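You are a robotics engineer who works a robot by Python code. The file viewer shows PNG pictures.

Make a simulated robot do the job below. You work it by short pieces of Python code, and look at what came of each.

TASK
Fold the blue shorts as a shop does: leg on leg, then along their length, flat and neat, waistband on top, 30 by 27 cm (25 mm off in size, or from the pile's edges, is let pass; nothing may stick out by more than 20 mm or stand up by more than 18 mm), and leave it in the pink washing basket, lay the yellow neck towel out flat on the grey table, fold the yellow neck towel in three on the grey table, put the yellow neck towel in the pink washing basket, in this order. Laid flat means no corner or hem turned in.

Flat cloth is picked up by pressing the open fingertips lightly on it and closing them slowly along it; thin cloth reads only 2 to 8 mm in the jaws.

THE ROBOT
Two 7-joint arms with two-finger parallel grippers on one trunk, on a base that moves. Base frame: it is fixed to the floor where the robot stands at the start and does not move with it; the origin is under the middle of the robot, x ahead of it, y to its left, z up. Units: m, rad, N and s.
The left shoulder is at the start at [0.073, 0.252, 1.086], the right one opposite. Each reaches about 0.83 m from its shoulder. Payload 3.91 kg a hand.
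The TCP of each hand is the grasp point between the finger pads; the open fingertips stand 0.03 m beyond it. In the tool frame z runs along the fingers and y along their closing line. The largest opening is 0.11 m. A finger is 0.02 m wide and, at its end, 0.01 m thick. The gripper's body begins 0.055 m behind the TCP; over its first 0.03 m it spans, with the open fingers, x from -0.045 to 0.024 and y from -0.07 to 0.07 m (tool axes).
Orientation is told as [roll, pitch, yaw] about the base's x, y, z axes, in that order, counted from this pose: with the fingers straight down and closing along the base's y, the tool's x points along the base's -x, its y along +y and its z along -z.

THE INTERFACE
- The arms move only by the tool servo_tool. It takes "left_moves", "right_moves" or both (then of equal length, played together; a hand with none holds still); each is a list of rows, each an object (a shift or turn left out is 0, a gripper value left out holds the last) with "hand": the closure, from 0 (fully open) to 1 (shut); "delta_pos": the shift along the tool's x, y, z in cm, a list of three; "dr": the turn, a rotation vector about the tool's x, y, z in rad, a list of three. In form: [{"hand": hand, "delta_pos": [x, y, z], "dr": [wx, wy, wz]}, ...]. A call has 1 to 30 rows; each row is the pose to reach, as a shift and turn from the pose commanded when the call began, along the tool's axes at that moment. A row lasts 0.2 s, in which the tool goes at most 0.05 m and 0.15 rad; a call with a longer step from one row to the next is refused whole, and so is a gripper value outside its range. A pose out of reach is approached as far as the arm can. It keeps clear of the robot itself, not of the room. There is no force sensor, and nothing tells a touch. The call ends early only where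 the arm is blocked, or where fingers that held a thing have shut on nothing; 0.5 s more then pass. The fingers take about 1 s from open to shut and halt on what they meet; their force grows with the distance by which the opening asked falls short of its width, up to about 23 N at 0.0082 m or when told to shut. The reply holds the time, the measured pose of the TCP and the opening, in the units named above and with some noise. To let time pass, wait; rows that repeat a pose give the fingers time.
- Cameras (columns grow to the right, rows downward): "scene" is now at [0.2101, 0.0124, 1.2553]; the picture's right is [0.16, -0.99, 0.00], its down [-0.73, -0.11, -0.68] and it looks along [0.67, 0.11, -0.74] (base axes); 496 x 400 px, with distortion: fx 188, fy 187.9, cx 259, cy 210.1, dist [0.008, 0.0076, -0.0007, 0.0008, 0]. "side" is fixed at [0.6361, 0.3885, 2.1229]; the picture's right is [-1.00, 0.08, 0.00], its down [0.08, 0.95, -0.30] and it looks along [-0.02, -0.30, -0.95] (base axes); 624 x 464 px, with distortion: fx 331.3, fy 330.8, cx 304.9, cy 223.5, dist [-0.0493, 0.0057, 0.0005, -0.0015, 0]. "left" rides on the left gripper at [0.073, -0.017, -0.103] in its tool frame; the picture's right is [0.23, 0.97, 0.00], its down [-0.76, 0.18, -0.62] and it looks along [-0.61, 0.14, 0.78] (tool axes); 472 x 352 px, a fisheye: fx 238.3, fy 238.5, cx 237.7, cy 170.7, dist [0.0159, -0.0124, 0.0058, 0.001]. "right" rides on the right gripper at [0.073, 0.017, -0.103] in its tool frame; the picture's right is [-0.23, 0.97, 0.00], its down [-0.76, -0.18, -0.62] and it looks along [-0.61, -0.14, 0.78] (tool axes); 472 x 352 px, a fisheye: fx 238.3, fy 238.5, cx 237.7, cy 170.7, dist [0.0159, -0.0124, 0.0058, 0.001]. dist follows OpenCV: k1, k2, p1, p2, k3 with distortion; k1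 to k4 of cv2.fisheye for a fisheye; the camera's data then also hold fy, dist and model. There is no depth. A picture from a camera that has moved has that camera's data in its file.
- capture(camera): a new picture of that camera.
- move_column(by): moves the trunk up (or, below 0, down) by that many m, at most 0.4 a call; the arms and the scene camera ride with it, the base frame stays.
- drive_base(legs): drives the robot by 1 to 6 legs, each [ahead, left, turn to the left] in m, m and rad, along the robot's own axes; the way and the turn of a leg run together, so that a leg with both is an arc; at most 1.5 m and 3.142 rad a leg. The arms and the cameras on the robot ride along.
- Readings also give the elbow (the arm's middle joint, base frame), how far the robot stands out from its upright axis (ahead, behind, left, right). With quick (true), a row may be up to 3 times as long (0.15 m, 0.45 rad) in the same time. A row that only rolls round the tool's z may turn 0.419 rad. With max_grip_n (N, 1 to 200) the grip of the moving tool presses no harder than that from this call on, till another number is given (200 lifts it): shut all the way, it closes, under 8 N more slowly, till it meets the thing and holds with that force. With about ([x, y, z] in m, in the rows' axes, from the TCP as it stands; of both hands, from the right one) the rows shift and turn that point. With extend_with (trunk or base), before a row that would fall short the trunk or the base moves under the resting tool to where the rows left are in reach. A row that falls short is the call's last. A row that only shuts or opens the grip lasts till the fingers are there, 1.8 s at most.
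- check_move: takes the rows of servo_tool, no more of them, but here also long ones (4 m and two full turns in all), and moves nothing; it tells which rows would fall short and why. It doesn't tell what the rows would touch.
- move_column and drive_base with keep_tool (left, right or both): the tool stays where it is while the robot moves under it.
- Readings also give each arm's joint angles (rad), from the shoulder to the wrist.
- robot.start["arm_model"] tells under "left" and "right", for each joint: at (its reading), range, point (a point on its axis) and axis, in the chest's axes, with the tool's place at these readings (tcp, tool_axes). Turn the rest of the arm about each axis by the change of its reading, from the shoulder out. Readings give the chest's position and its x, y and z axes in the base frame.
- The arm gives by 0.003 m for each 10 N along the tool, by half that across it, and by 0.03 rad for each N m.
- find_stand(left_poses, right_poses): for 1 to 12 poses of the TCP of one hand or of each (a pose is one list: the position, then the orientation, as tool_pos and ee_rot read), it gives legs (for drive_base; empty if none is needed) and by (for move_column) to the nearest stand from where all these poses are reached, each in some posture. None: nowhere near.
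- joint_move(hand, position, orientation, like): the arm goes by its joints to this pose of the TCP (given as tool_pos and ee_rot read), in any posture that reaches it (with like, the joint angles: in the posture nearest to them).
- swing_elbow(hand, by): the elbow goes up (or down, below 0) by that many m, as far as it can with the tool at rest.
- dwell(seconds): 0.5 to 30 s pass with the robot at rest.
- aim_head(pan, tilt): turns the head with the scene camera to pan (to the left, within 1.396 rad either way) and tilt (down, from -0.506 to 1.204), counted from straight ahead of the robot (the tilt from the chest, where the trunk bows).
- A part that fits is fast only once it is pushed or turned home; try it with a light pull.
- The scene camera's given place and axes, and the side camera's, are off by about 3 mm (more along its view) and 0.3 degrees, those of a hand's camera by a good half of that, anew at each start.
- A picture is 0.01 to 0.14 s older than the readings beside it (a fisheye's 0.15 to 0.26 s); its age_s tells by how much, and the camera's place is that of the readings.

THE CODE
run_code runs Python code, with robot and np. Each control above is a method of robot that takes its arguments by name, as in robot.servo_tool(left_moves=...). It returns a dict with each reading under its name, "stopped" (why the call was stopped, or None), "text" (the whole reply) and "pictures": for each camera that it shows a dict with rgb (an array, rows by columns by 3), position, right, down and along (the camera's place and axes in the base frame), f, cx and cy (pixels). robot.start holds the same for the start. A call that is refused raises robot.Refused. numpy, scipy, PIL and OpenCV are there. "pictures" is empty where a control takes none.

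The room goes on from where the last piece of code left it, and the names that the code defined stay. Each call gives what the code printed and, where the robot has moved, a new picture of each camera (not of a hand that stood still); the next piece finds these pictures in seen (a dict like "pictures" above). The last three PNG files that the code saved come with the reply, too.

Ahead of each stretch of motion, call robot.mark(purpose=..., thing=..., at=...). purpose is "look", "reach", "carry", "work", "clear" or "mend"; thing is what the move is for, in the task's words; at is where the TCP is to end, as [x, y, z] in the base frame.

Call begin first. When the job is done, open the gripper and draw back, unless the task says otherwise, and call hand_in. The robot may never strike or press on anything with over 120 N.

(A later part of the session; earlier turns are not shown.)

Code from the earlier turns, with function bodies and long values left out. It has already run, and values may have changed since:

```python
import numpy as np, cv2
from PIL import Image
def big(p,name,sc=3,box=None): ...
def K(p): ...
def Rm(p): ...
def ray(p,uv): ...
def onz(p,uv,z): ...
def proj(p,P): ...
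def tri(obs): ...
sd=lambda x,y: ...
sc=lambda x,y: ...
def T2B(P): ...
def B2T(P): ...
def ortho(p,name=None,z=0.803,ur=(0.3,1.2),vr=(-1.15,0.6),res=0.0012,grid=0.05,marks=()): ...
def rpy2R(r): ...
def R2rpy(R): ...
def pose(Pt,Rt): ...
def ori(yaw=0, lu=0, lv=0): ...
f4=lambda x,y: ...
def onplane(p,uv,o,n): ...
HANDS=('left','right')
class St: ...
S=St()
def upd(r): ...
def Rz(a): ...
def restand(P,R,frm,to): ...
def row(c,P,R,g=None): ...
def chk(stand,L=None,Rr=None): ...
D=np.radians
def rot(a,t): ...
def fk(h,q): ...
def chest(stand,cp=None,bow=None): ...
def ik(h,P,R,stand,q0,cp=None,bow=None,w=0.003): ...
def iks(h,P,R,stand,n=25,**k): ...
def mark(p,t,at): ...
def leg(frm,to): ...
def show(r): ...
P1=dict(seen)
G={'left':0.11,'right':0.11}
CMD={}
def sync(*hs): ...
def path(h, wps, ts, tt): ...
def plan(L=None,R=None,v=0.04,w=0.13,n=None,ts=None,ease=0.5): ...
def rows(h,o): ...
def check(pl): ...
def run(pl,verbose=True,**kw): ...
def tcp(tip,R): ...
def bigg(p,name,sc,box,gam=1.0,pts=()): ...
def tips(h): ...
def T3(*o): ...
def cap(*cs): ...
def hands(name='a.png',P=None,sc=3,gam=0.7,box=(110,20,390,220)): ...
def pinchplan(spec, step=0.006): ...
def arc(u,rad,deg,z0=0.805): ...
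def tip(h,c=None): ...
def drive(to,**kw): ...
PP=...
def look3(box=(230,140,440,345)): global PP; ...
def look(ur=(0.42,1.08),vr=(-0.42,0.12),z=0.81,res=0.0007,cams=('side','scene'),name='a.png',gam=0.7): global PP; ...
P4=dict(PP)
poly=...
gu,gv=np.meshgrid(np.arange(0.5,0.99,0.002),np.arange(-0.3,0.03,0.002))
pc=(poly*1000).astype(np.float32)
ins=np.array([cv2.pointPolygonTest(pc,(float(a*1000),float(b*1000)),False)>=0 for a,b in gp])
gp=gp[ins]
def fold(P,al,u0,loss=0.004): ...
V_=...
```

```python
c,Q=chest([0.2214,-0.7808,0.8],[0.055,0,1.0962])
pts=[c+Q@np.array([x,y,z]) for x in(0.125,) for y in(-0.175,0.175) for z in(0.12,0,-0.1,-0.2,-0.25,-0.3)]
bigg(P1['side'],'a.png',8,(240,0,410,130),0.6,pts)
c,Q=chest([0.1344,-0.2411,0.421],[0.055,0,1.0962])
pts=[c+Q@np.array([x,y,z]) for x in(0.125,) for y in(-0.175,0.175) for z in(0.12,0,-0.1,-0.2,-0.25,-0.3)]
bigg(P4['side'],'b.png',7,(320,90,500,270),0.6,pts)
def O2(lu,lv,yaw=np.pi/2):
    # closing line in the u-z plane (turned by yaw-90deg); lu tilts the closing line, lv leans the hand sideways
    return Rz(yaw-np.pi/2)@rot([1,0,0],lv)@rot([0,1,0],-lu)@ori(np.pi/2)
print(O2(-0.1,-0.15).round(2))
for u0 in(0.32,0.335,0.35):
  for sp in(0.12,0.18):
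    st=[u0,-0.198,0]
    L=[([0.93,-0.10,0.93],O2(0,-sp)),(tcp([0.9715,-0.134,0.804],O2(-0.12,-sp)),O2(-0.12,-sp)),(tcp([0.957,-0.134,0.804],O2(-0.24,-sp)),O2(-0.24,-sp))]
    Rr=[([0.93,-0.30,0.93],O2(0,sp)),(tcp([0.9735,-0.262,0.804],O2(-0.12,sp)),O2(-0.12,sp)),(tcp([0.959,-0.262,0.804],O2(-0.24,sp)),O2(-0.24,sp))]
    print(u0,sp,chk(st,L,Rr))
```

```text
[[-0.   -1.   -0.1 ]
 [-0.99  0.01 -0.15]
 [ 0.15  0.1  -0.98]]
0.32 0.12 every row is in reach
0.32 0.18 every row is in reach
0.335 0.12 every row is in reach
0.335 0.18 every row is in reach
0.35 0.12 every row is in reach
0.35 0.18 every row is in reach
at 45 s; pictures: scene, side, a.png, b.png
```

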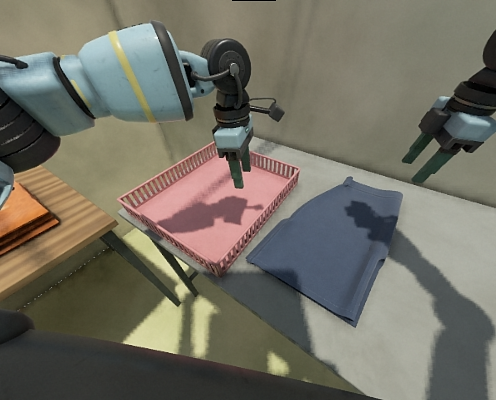

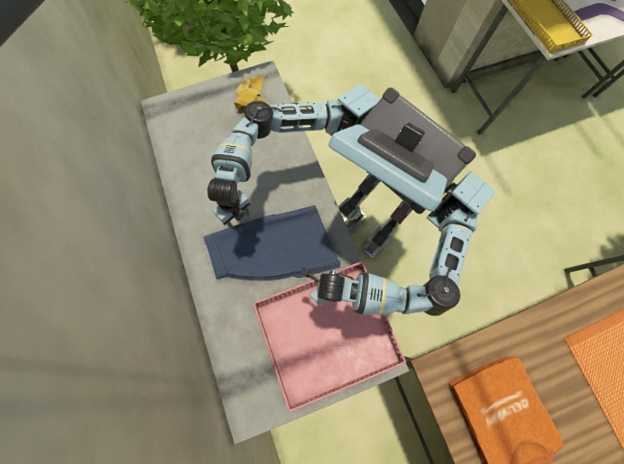

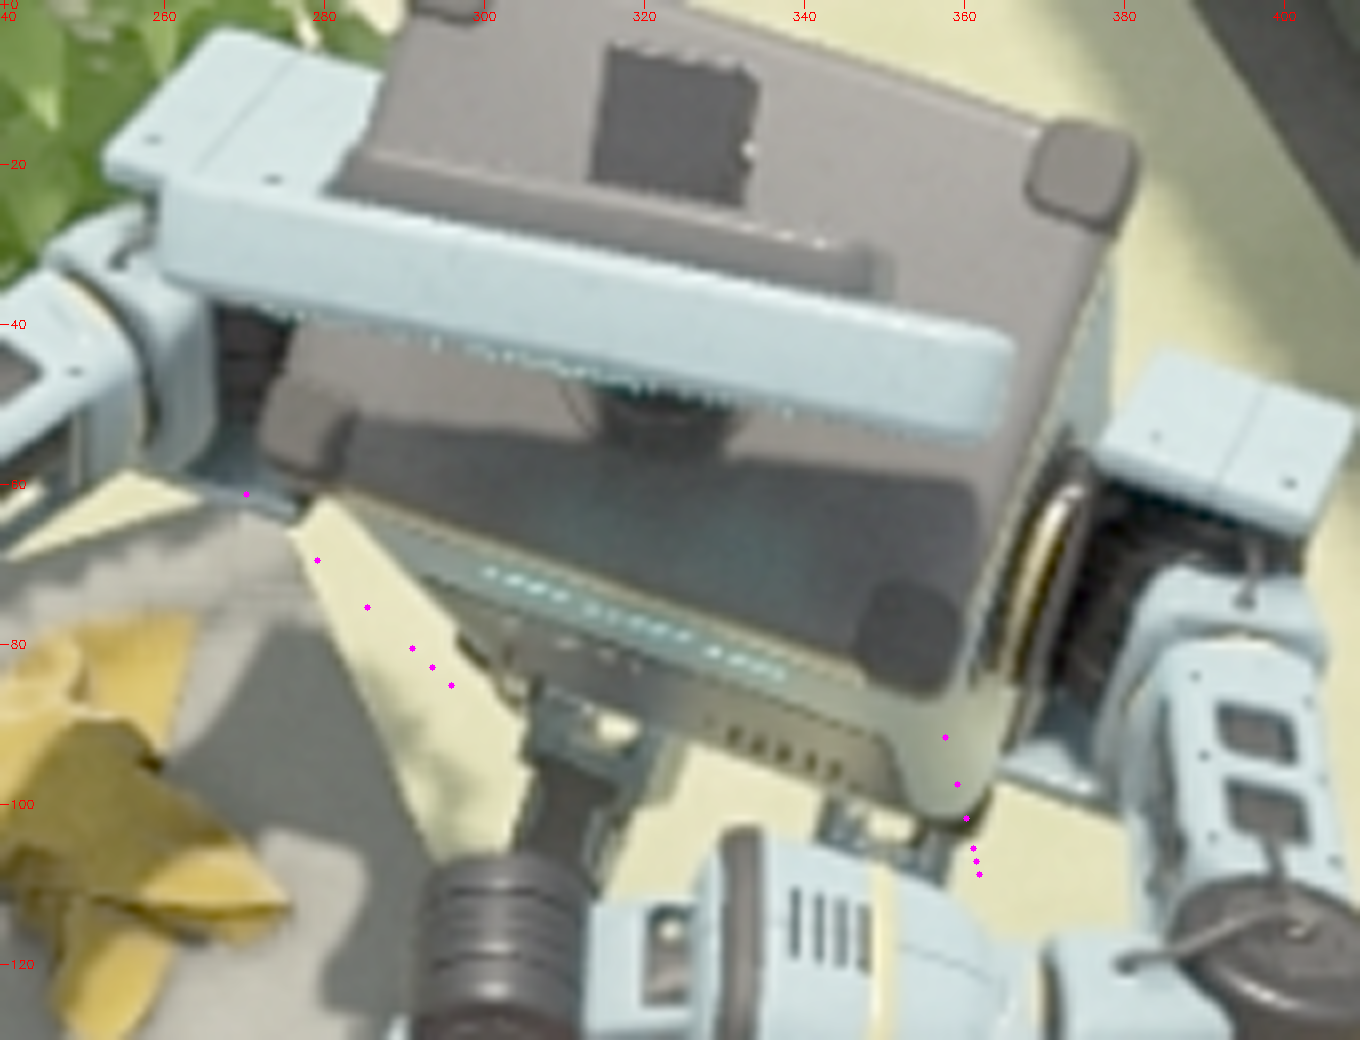

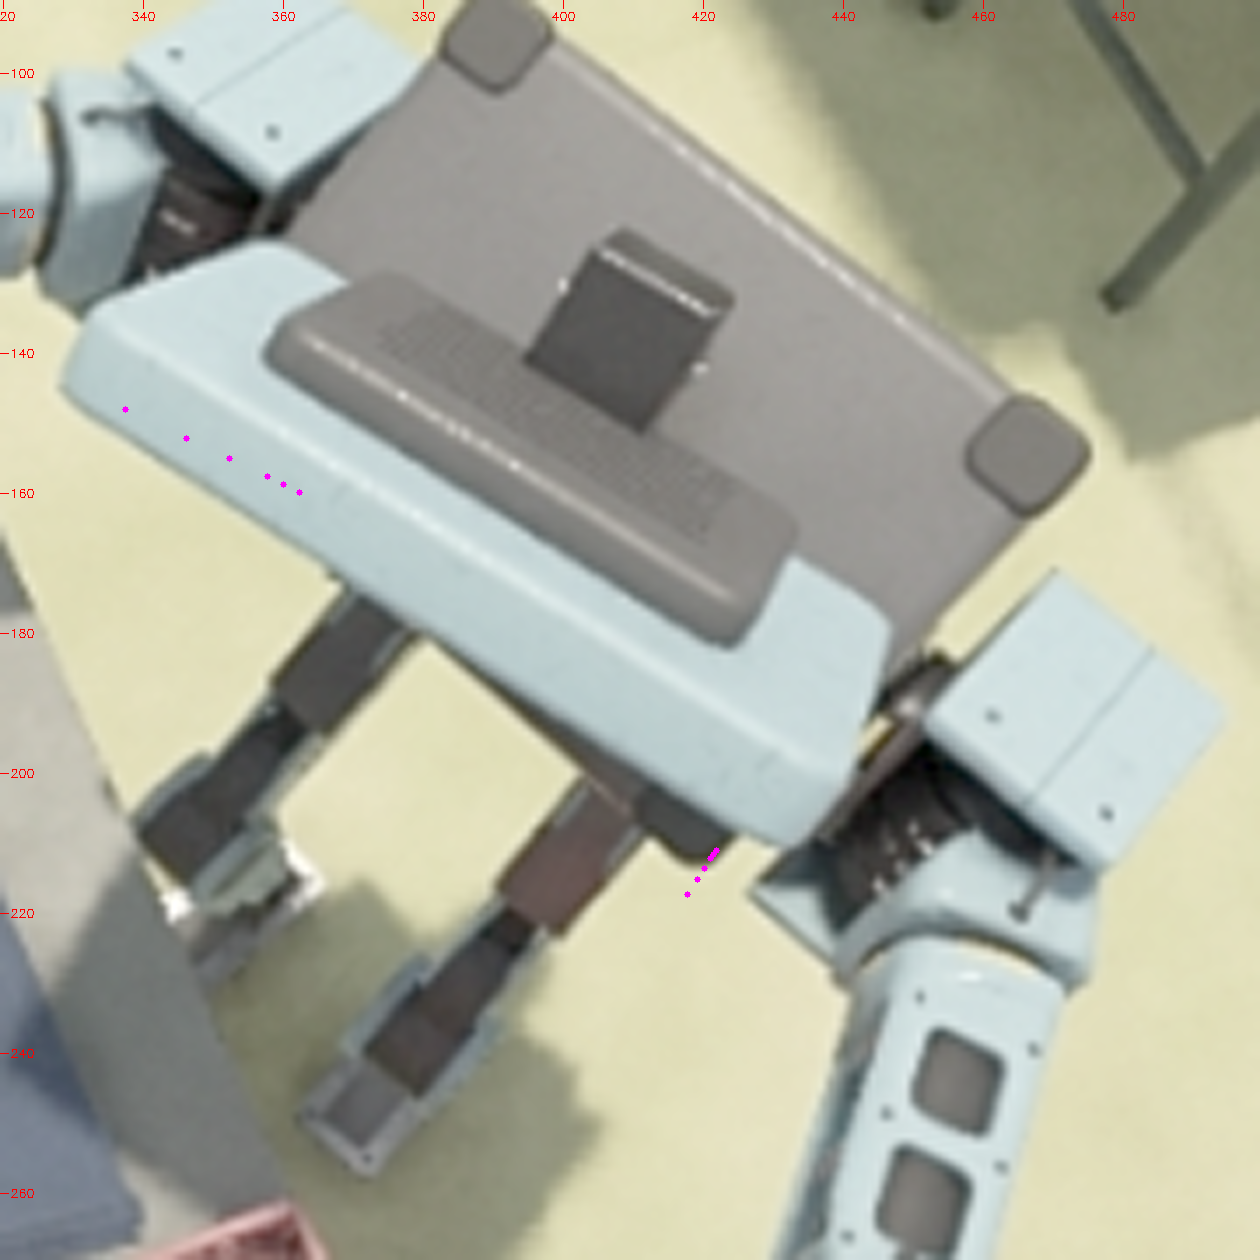

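```python
mark('reach','blue shorts',[0.975,-0.134,0.834])
r=drive([0.33,-0.198,0])
SP=0.12
RL=O2(-0.11,-SP);RR=O2(-0.11,SP)
L=[([0.95,-0.115,0.93],O2(-0.05,-SP),0.05),(tcp([0.9715,-0.134,0.85],RL),RL,0.044)]
Rr=[([0.955,-0.30,0.93],O2(-0.05,SP),0.05),(tcp([0.9735,-0.262,0.85],RR),RR,0.044)]
pl=plan(L=L,R=Rr);t=check(pl);print(t)
if 'short' not in t and not r['stopped']:
    r=run(pl);PP=cap()
    Image.fromarray(np.hstack([bigg(PP[h],None,4,(120,0,360,200),0.7,tips(h)) for h in HANDS])).save('a.png')
    look(ur=(0.88,1.04),vr=(-0.34,-0.05),z=0.807,res=0.0004,cams=('left','right'),name='b.png')
```

```text
t 47.1 stopped None base [ 0.3313 -0.1953 -0.003 ] chest [0.425, -0.0798, 1.0953]
  left [ 0.9027 -0.0869  1.0006] rpy [0.037 0.093 1.521] w 0.0606 q [2.372, 0.424, -1.667, 1.382, -1.251, 1.58, -0.66]
  right [ 0.9425 -0.4794  1.0202] rpy [-0.035 -0.091  1.521] w 0.0602 q [2.346, 0.693, -1.588, 1.274, 1.761, -1.67, -0.927]
[]
every row is in reach
t 48.9 rows 7 chest z 1.0949
  left [ 0.9751 -0.131   0.8794] err mm [ 0.3 -0.6 -0.2] rot err [ 0.001  0.003 -0.004] w 0.0435 q [2.129, 0.108, -1.703, 0.784, -1.3, 1.51, -0.915]
  right [ 0.9765 -0.2661  0.8788] err mm [-0.2 -0.5 -0.8] rot err [ 0.002  0.001 -0.001] w 0.0437 q [2.089, 0.096, -1.604, 0.756, 1.747, -1.548, -0.929]
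at 49 s; pictures: scene, right, left, side, a.png, b.png
```

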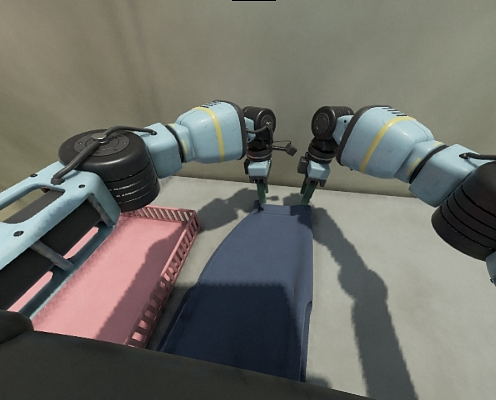

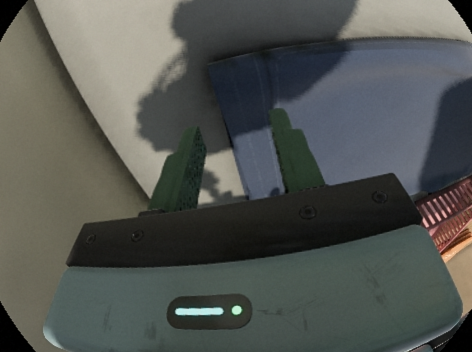

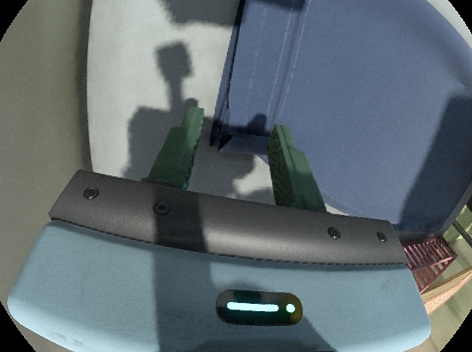

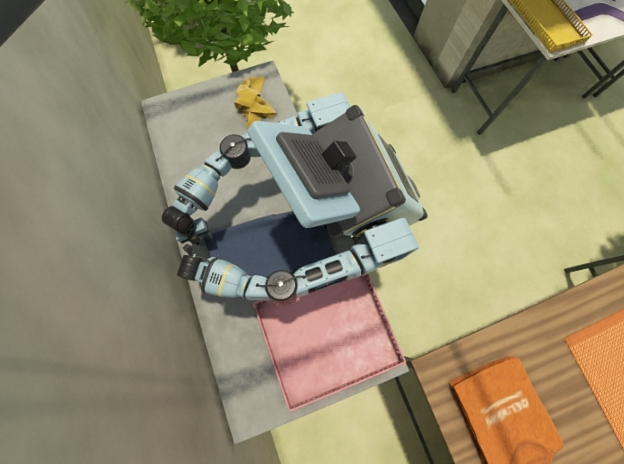

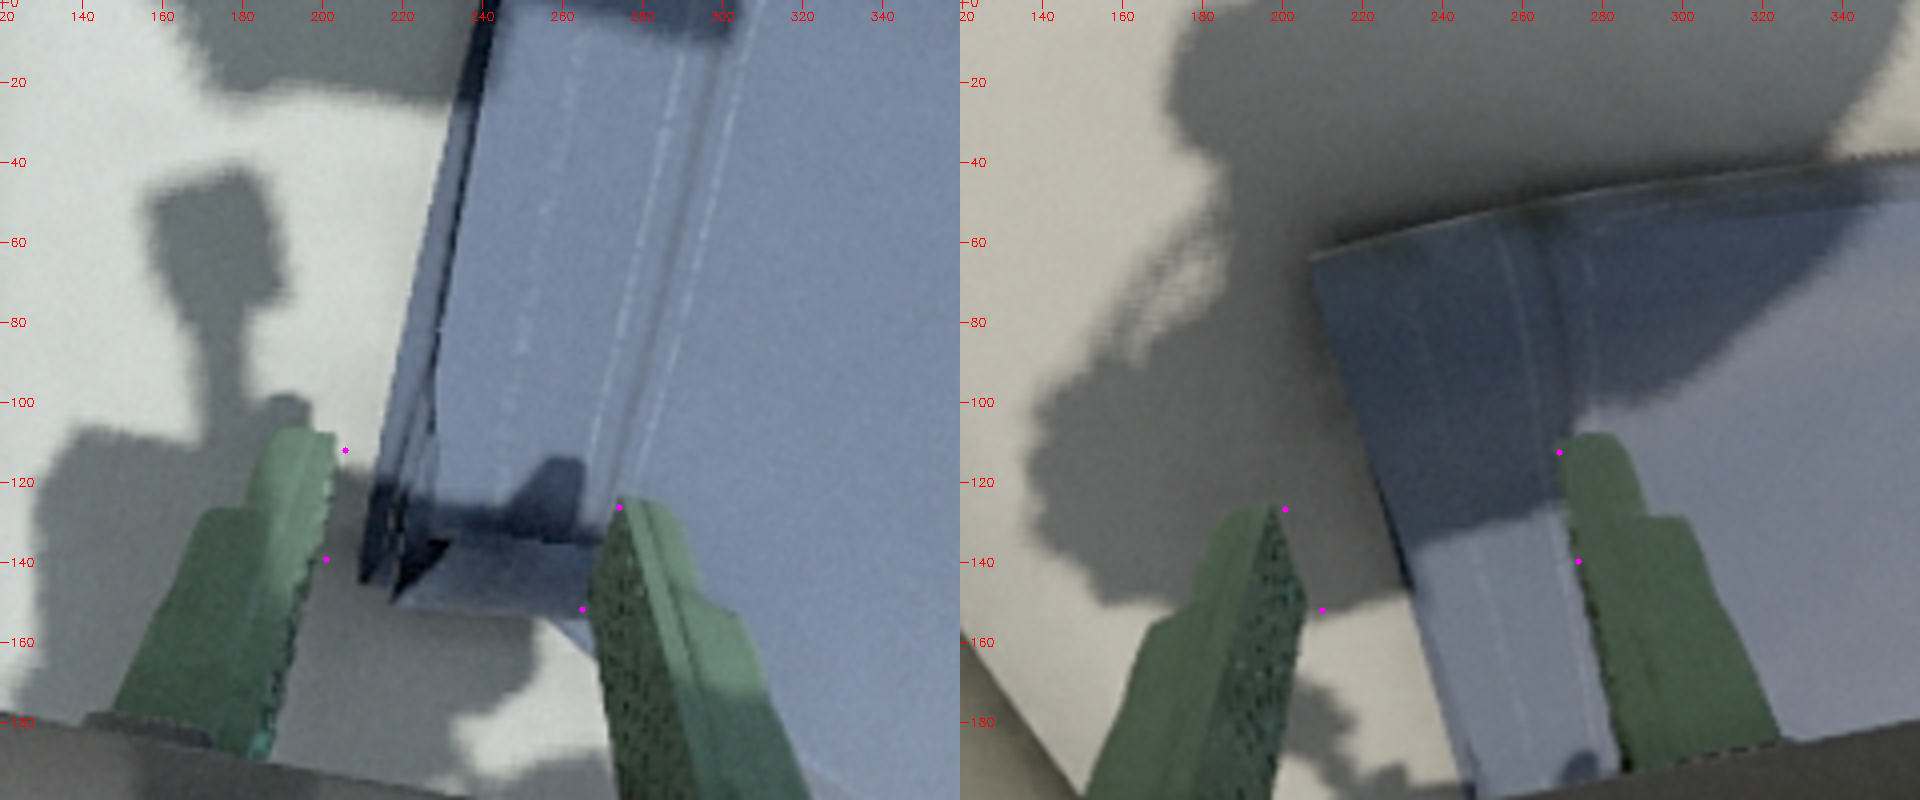

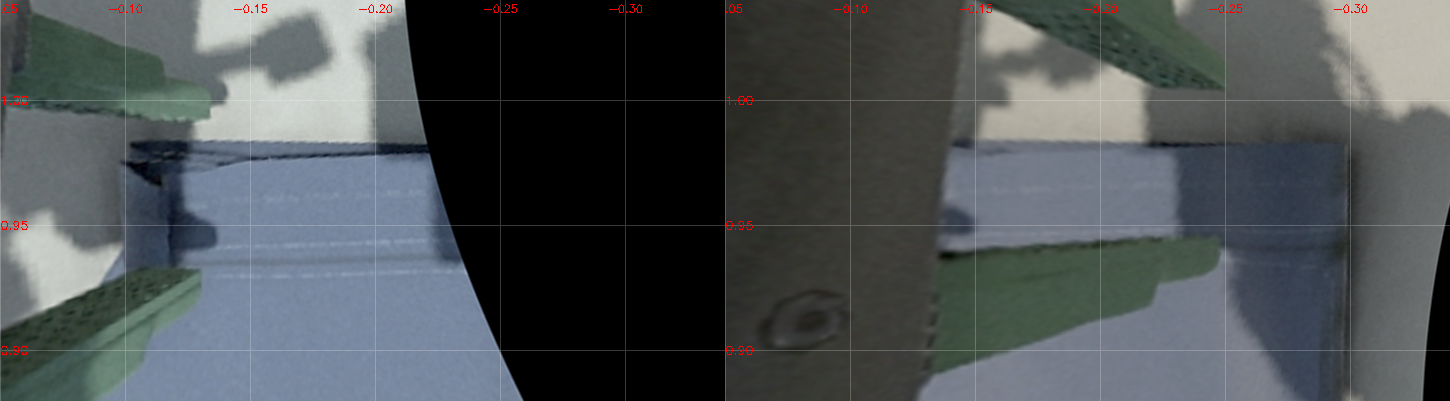

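```python
pl=plan(L=[(tcp([0.9675,-0.135,0.8035],RL),RL,0.044)],R=[(tcp([0.9705,-0.266,0.800],RR),RR,0.044)],n=5,ease=1)
r=run(pl);PP=cap('left','right');Image.fromarray(np.hstack([bigg(PP[h],None,4,(120,20,360,200),0.6) for h in HANDS])).save('a.png')
```

```text
t 50.3 rows 5 chest z 1.0953
  left [ 0.9716 -0.132   0.8385] err mm [ 0.8 -0.5  5.4] rot err [ 0.001 -0.006 -0.003] w 0.0433 q [2.065, 0.108, -1.721, 0.792, -1.332, 1.44, -0.913]
  right [ 0.9737 -0.2698  0.83  ] err mm [-0.1 -0.3  0.4] rot err [ 0.002 -0.002  0.001] w 0.0437 q [2.025, 0.099, -1.655, 0.754, 1.744, -1.464, -0.948]
at 50 s; pictures: scene, right, left, side, a.png
```

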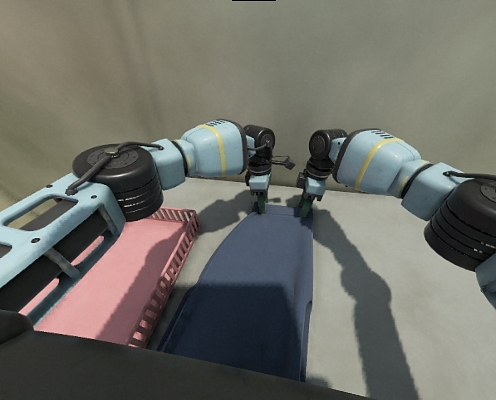

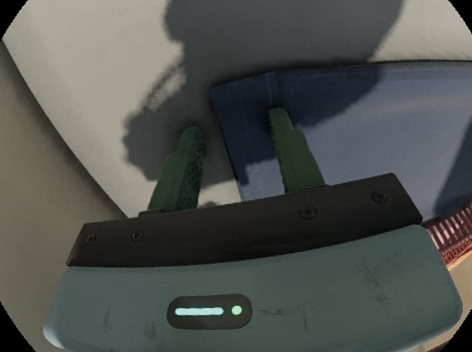

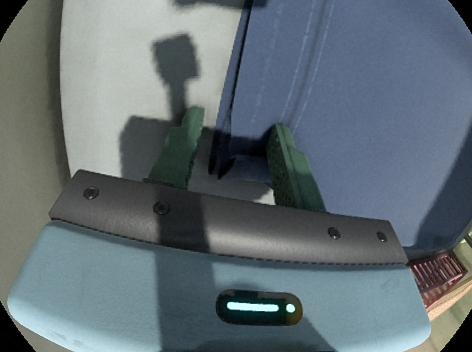

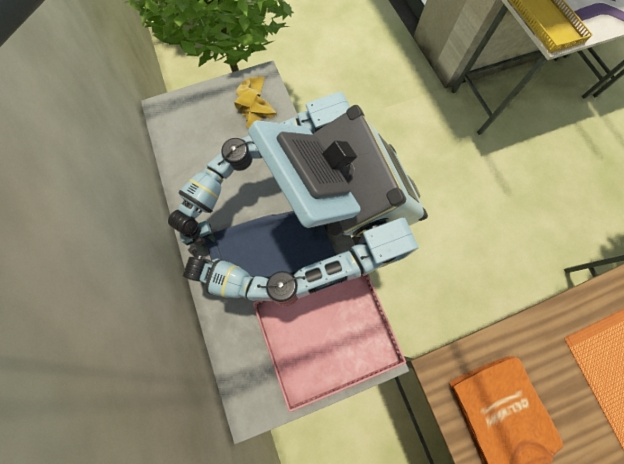

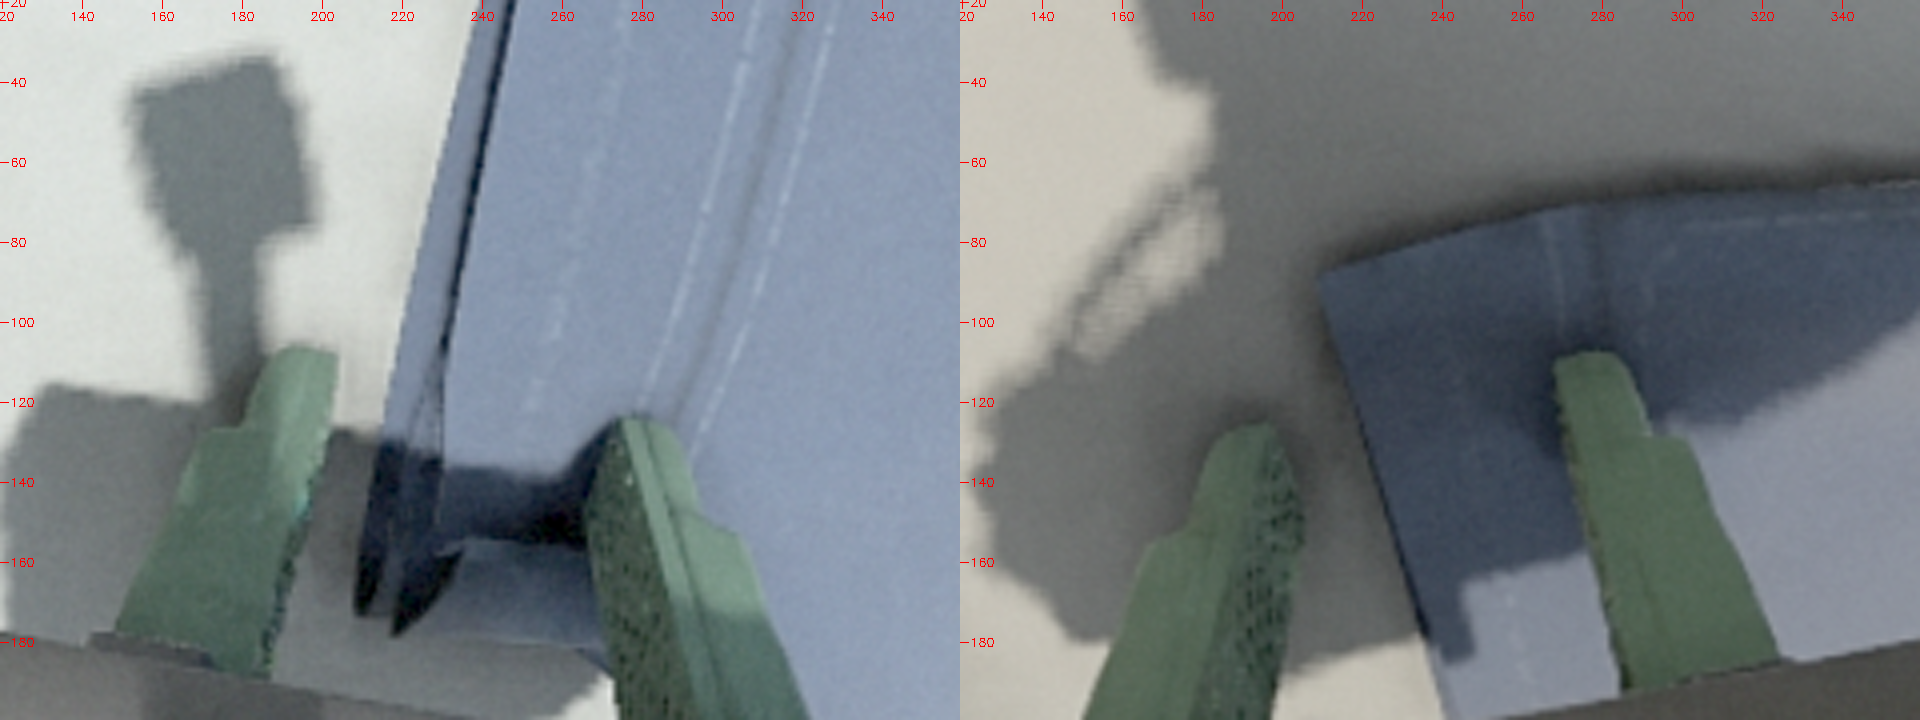

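```python
def scoop(h,side,Rof,dz,n,gend=0.009,lead=1):
    # side: +1 if the finger at tool +y stays put; Rof(g) gives the orientation for an opening
    P,R=CMD[h];g0=G[h];piv=P+R@np.array([0,side*g0/2,0.03])+[0,0,dz];o=[]
    for g in [g0]*lead+list(np.linspace(g0,0.0125,n+1)[1:])+[0,0,0]:
        ge=max(g,gend);Rg=Rof(ge);o.append((piv-Rg@np.array([0,side*ge/2,0.03]),Rg,g))
    return o
tl=lambda g:min(0.22,np.arcsin(0.0057/(g+0.008)))
pl={'left':scoop('left',1,lambda g:O2(-tl(g),-SP),0.002,6),'right':scoop('right',1,lambda g:O2(-tl(g),SP),-0.004,6)}
t=check(pl);print(t)
def close2(name='a.png',box=(120,20,360,200)):
    global PP
    PP=cap('left','right');Image.fromarray(np.hstack([bigg(PP[h],None,4,box,0.6) for h in HANDS])).save(name)
if 'short' not in t: r=run(pl);close2()
```

```text
every row is in reach
t 52.4 rows 10 chest z 1.0952
  left [ 0.9575 -0.1324  0.8386] err mm [ 0.9 -1.1  2.6] rot err [ 0.001 -0.003 -0.001] w 0.009 q [2.051, 0.079, -1.705, 0.724, -1.279, 1.541, -0.953]
  right [ 0.9597 -0.2688  0.8291] err mm [0.2 0.9 2.6] rot err [-0.001 -0.002  0.001] w 0.008 q [2.009, 0.063, -1.632, 0.674, 1.782, -1.566, -0.991]
at 52 s; pictures: scene, right, left, side, a.png
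```

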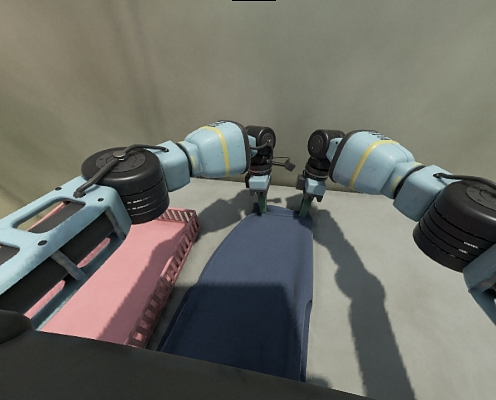

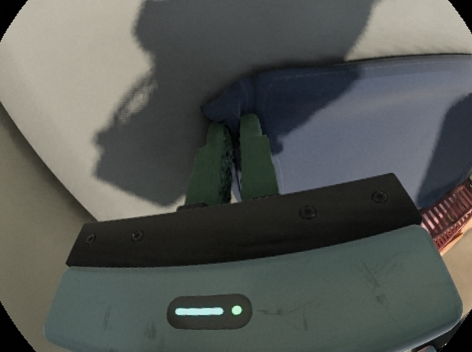

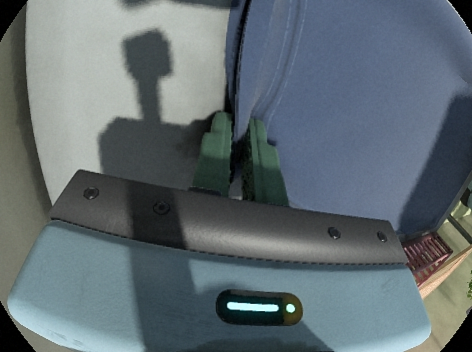

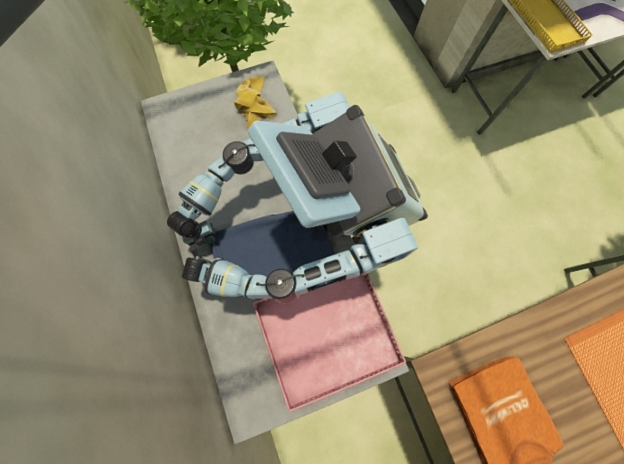

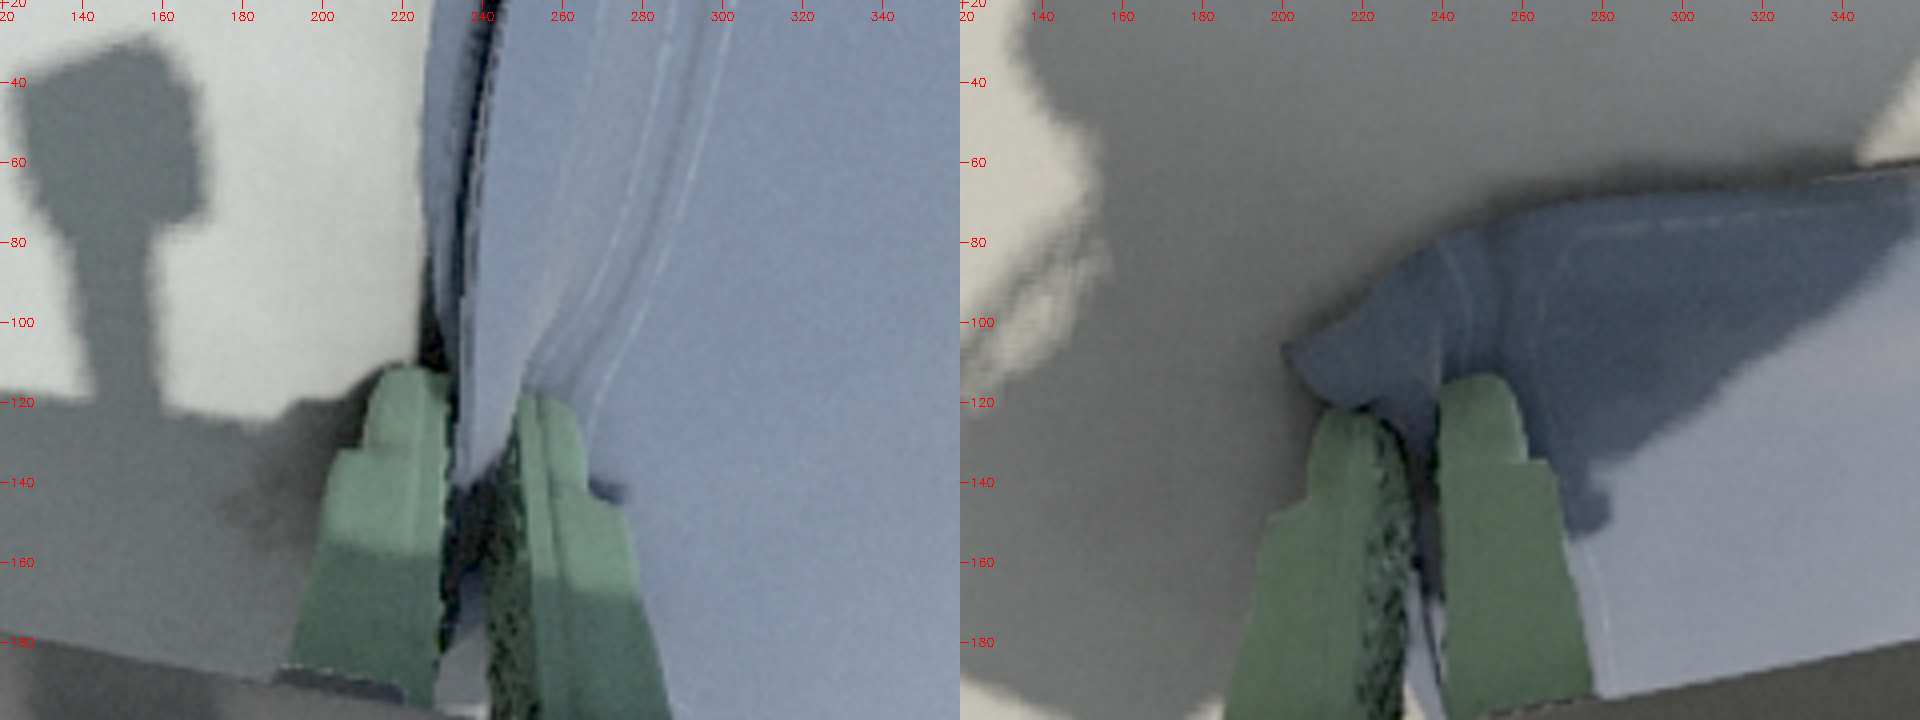

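```python
AL=D(5);nn=np.array([np.cos(AL),-np.sin(AL),0])
T0={h:tip(h) for h in HANDS};print(T0)
RAD={'left':0.200,'right':0.214}
def arc2(h,deg,k): 
    c=T0[h]-nn*RAD[h];return c+k*RAD[h]*(nn*np.cos(D(deg))+np.array([0,0,1])*np.sin(D(deg)))
def wp2(h,deg,k,lu):
    R=O2(lu,-SP if h=='left' else SP,np.pi/2-2*AL*deg/180);return (tcp(arc2(h,deg,k),R),R)
pl=plan(L=[wp2('left',15,0.97,-0.22),wp2('left',52,0.90,-0.15)],R=[wp2('right',15,0.97,-0.22),wp2('right',52,0.90,-0.15)],v=0.022,ease=0.7)
t=check(pl);print(t)
if 'short' not in t:
    mark('work','blue shorts',[0.56,-0.10,0.86]);r=run(pl);close2(box=(100,0,400,200));bigg(cap('scene')['scene'],'b.png',5,(160,130,360,345),0.7)
```

```text
{'left': array([ 0.95104021, -0.13590612,  0.80951076]), 'right': array([ 0.95322924, -0.26531249,  0.80001718])}
every row is in reach
t 54.6 rows 9 chest z 1.0958
  left [ 0.8668 -0.1265  0.9807] err mm [-0.1 -1.7 -0.1] rot err [-0.006  0.005  0.004] w 0.0083 q [2.311, 0.374, -1.632, 1.424, -1.189, 1.59, -0.564]
  right [ 0.8623 -0.2592  0.981 ] err mm [-0.1  1.6 -0.2] rot err [ 0.004 -0.002 -0.001] w 0.0029 q [2.246, 0.361, -1.529, 1.442, 1.876, -1.627, -0.433]
at 55 s; pictures: scene, right, left, side, b.png
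```

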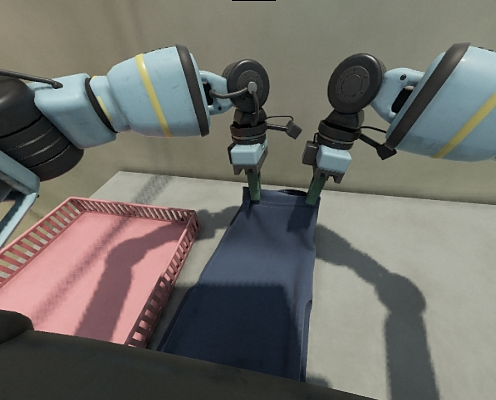

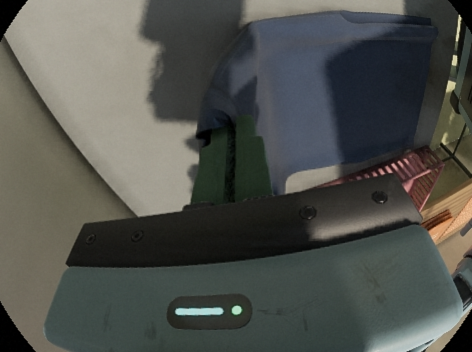

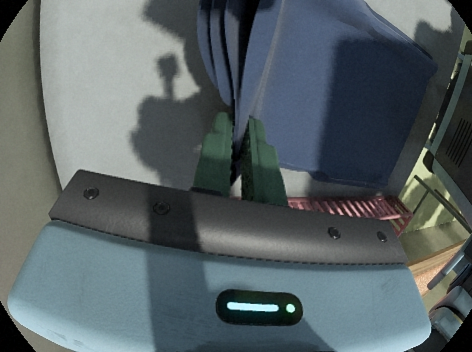

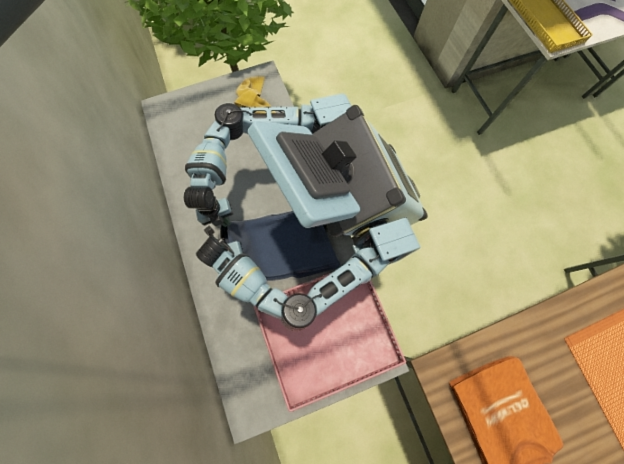

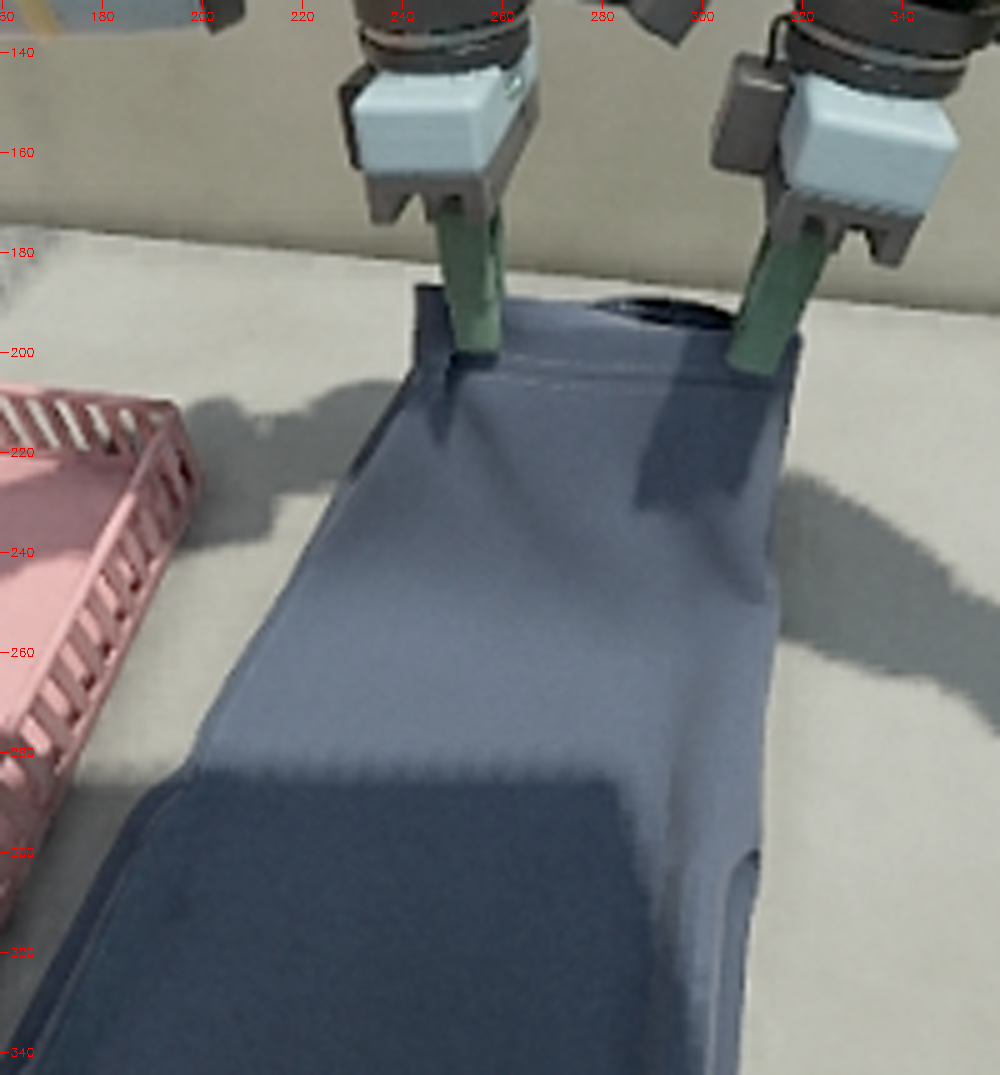

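```python
bigg(PP['left'],'a.png',6,(150,0,350,210),0.6);bigg(PP['right'],'b.png',6,(160,0,360,210),0.5);look(ur=(0.45,1.05),vr=(-0.45,0.1),cams=('side',),name='c.png')
```

```text
at 55 s; pictures: a.png, b.png, c.png
```

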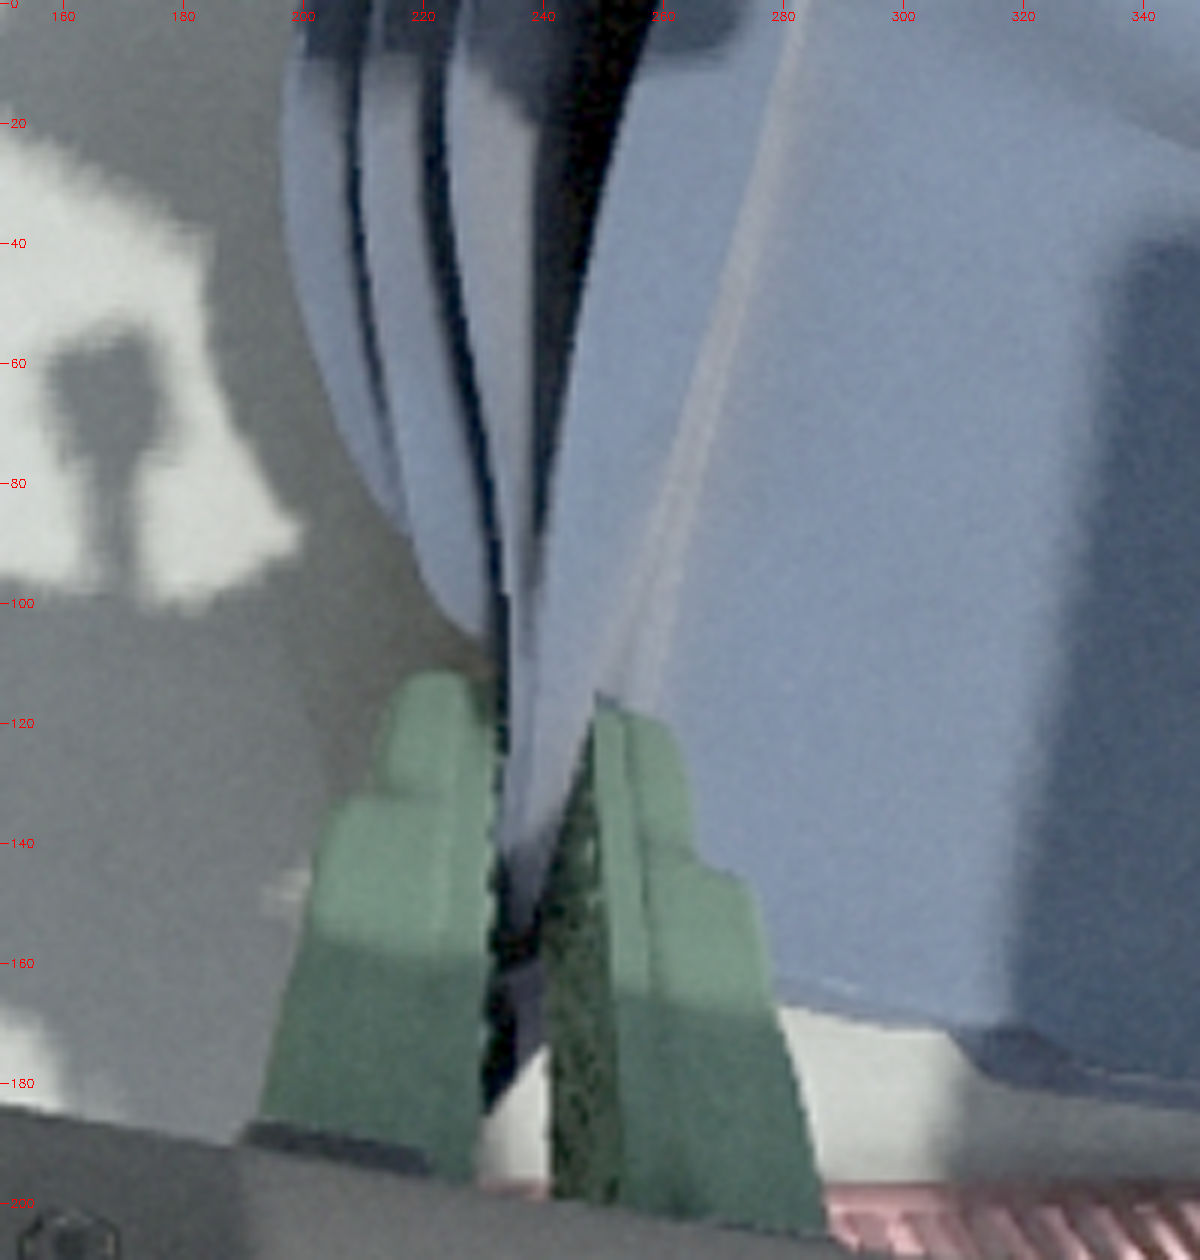

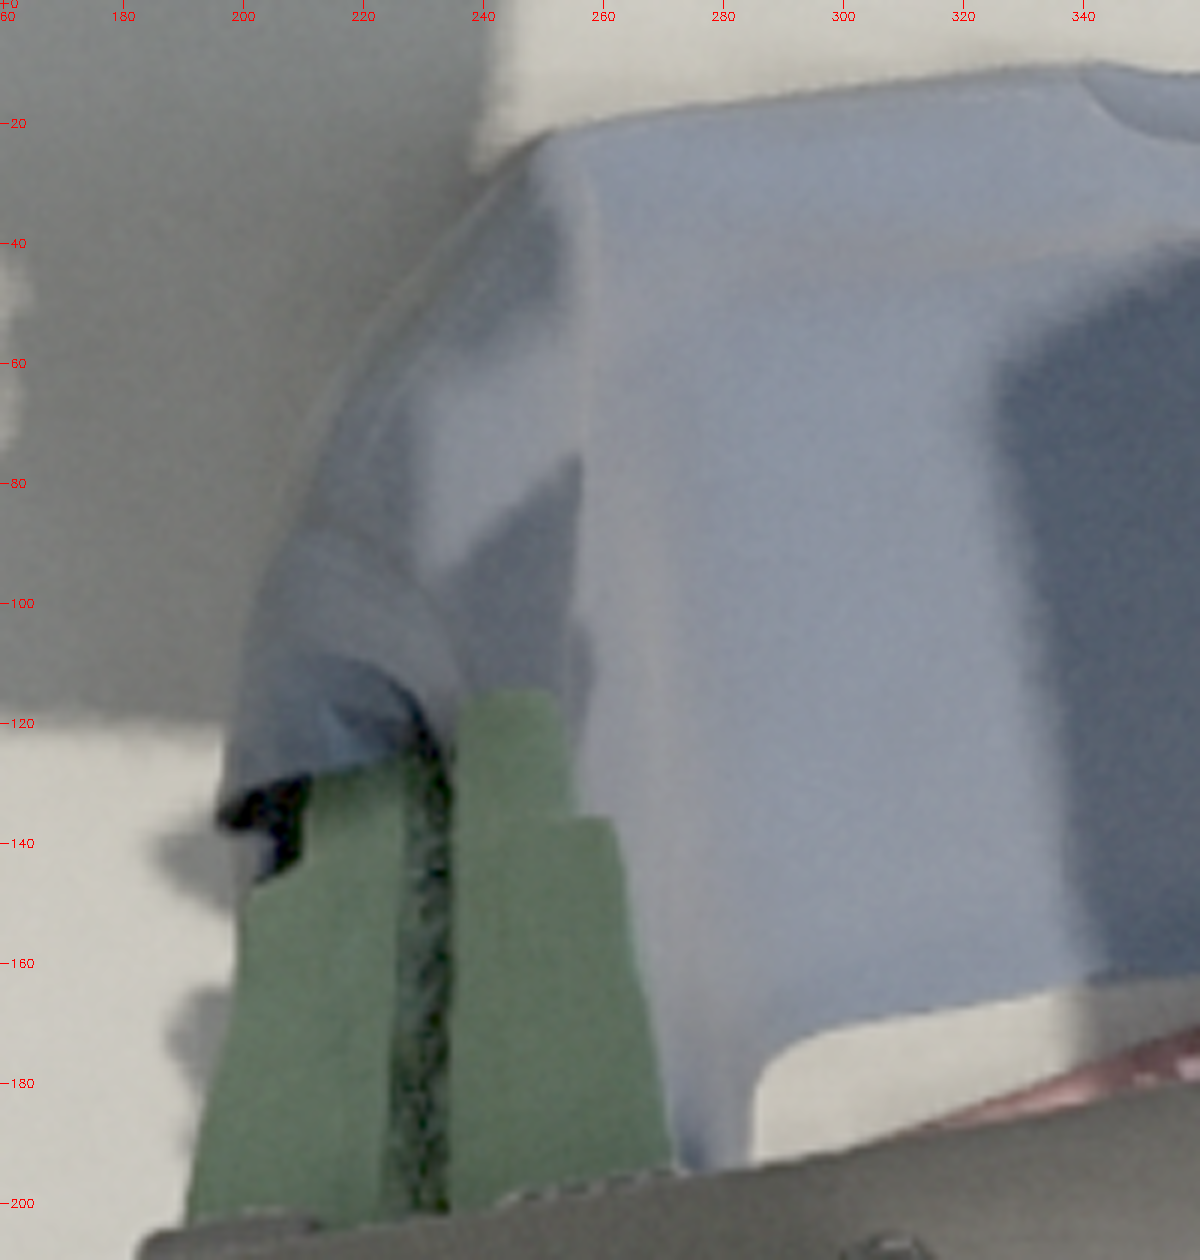

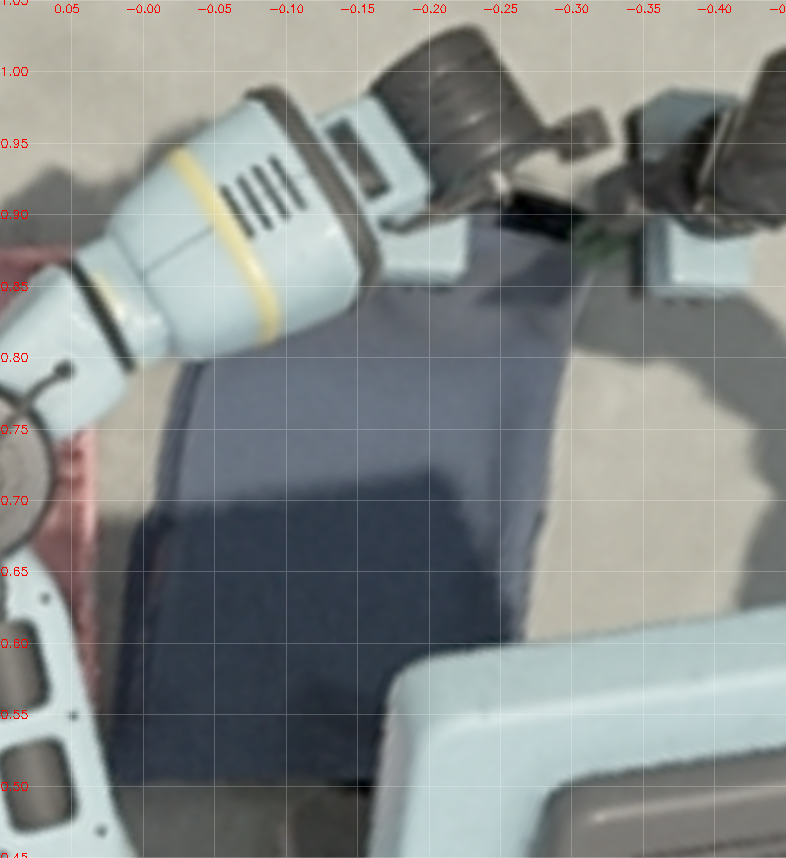

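```python
T0['right']=T0['right']+[0,0.004,0];T0['left']=T0['left']+[0,-0.001,0]
pl=plan(L=[wp2('left',58,0.89,-0.1)],R=[wp2('right',58,0.89,-0.1)],n=2,ease=0.5);r=run(pl)
to=S.base+np.r_[-nn[:2]*0.20,0]
r=drive(to);print(tip('left'),tip('right'))
close2(box=(100,0,400,200));look(ur=(0.42,0.9),vr=(-0.42,0.12),cams=('side','scene'),name='c.png')
```

```text
t 55.5 rows 2 chest z 1.0962
  left [ 0.8492 -0.1244  0.9893] err mm [ 0.3 -0.1 -0.8] rot err [0.001 0.001 0.003] w 0.0083 q [2.34, 0.419, -1.627, 1.55, -1.215, 1.559, -0.49]
  right [ 0.843 -0.255  0.99 ] err mm [-0.3  0.2 -1.2] rot err [ 0.004 -0.001  0.001] w 0.0029 q [2.288, 0.391, -1.546, 1.56, 1.873, -1.583, -0.344]
t 57.7 stopped None base [ 0.1334 -0.1758 -0.007 ] chest [0.2302, -0.1177, 1.0957]
  left [ 0.651  -0.1079  0.9904] rpy [0.099 0.119 1.516] w 0.0083 q [2.342, 0.419, -1.625, 1.55, -1.215, 1.559, -0.49]
  right [ 0.6448 -0.2383  0.9909] rpy [ 0.099 -0.124  1.515] w 0.0029 q [2.288, 0.393, -1.545, 1.559, 1.873, -1.585, -0.346]
[]
[ 0.64781905 -0.11124351  0.96075802] [ 0.64204284 -0.23448012  0.96127611]
at 58 s; pictures: scene, right, left, side, c.png
```

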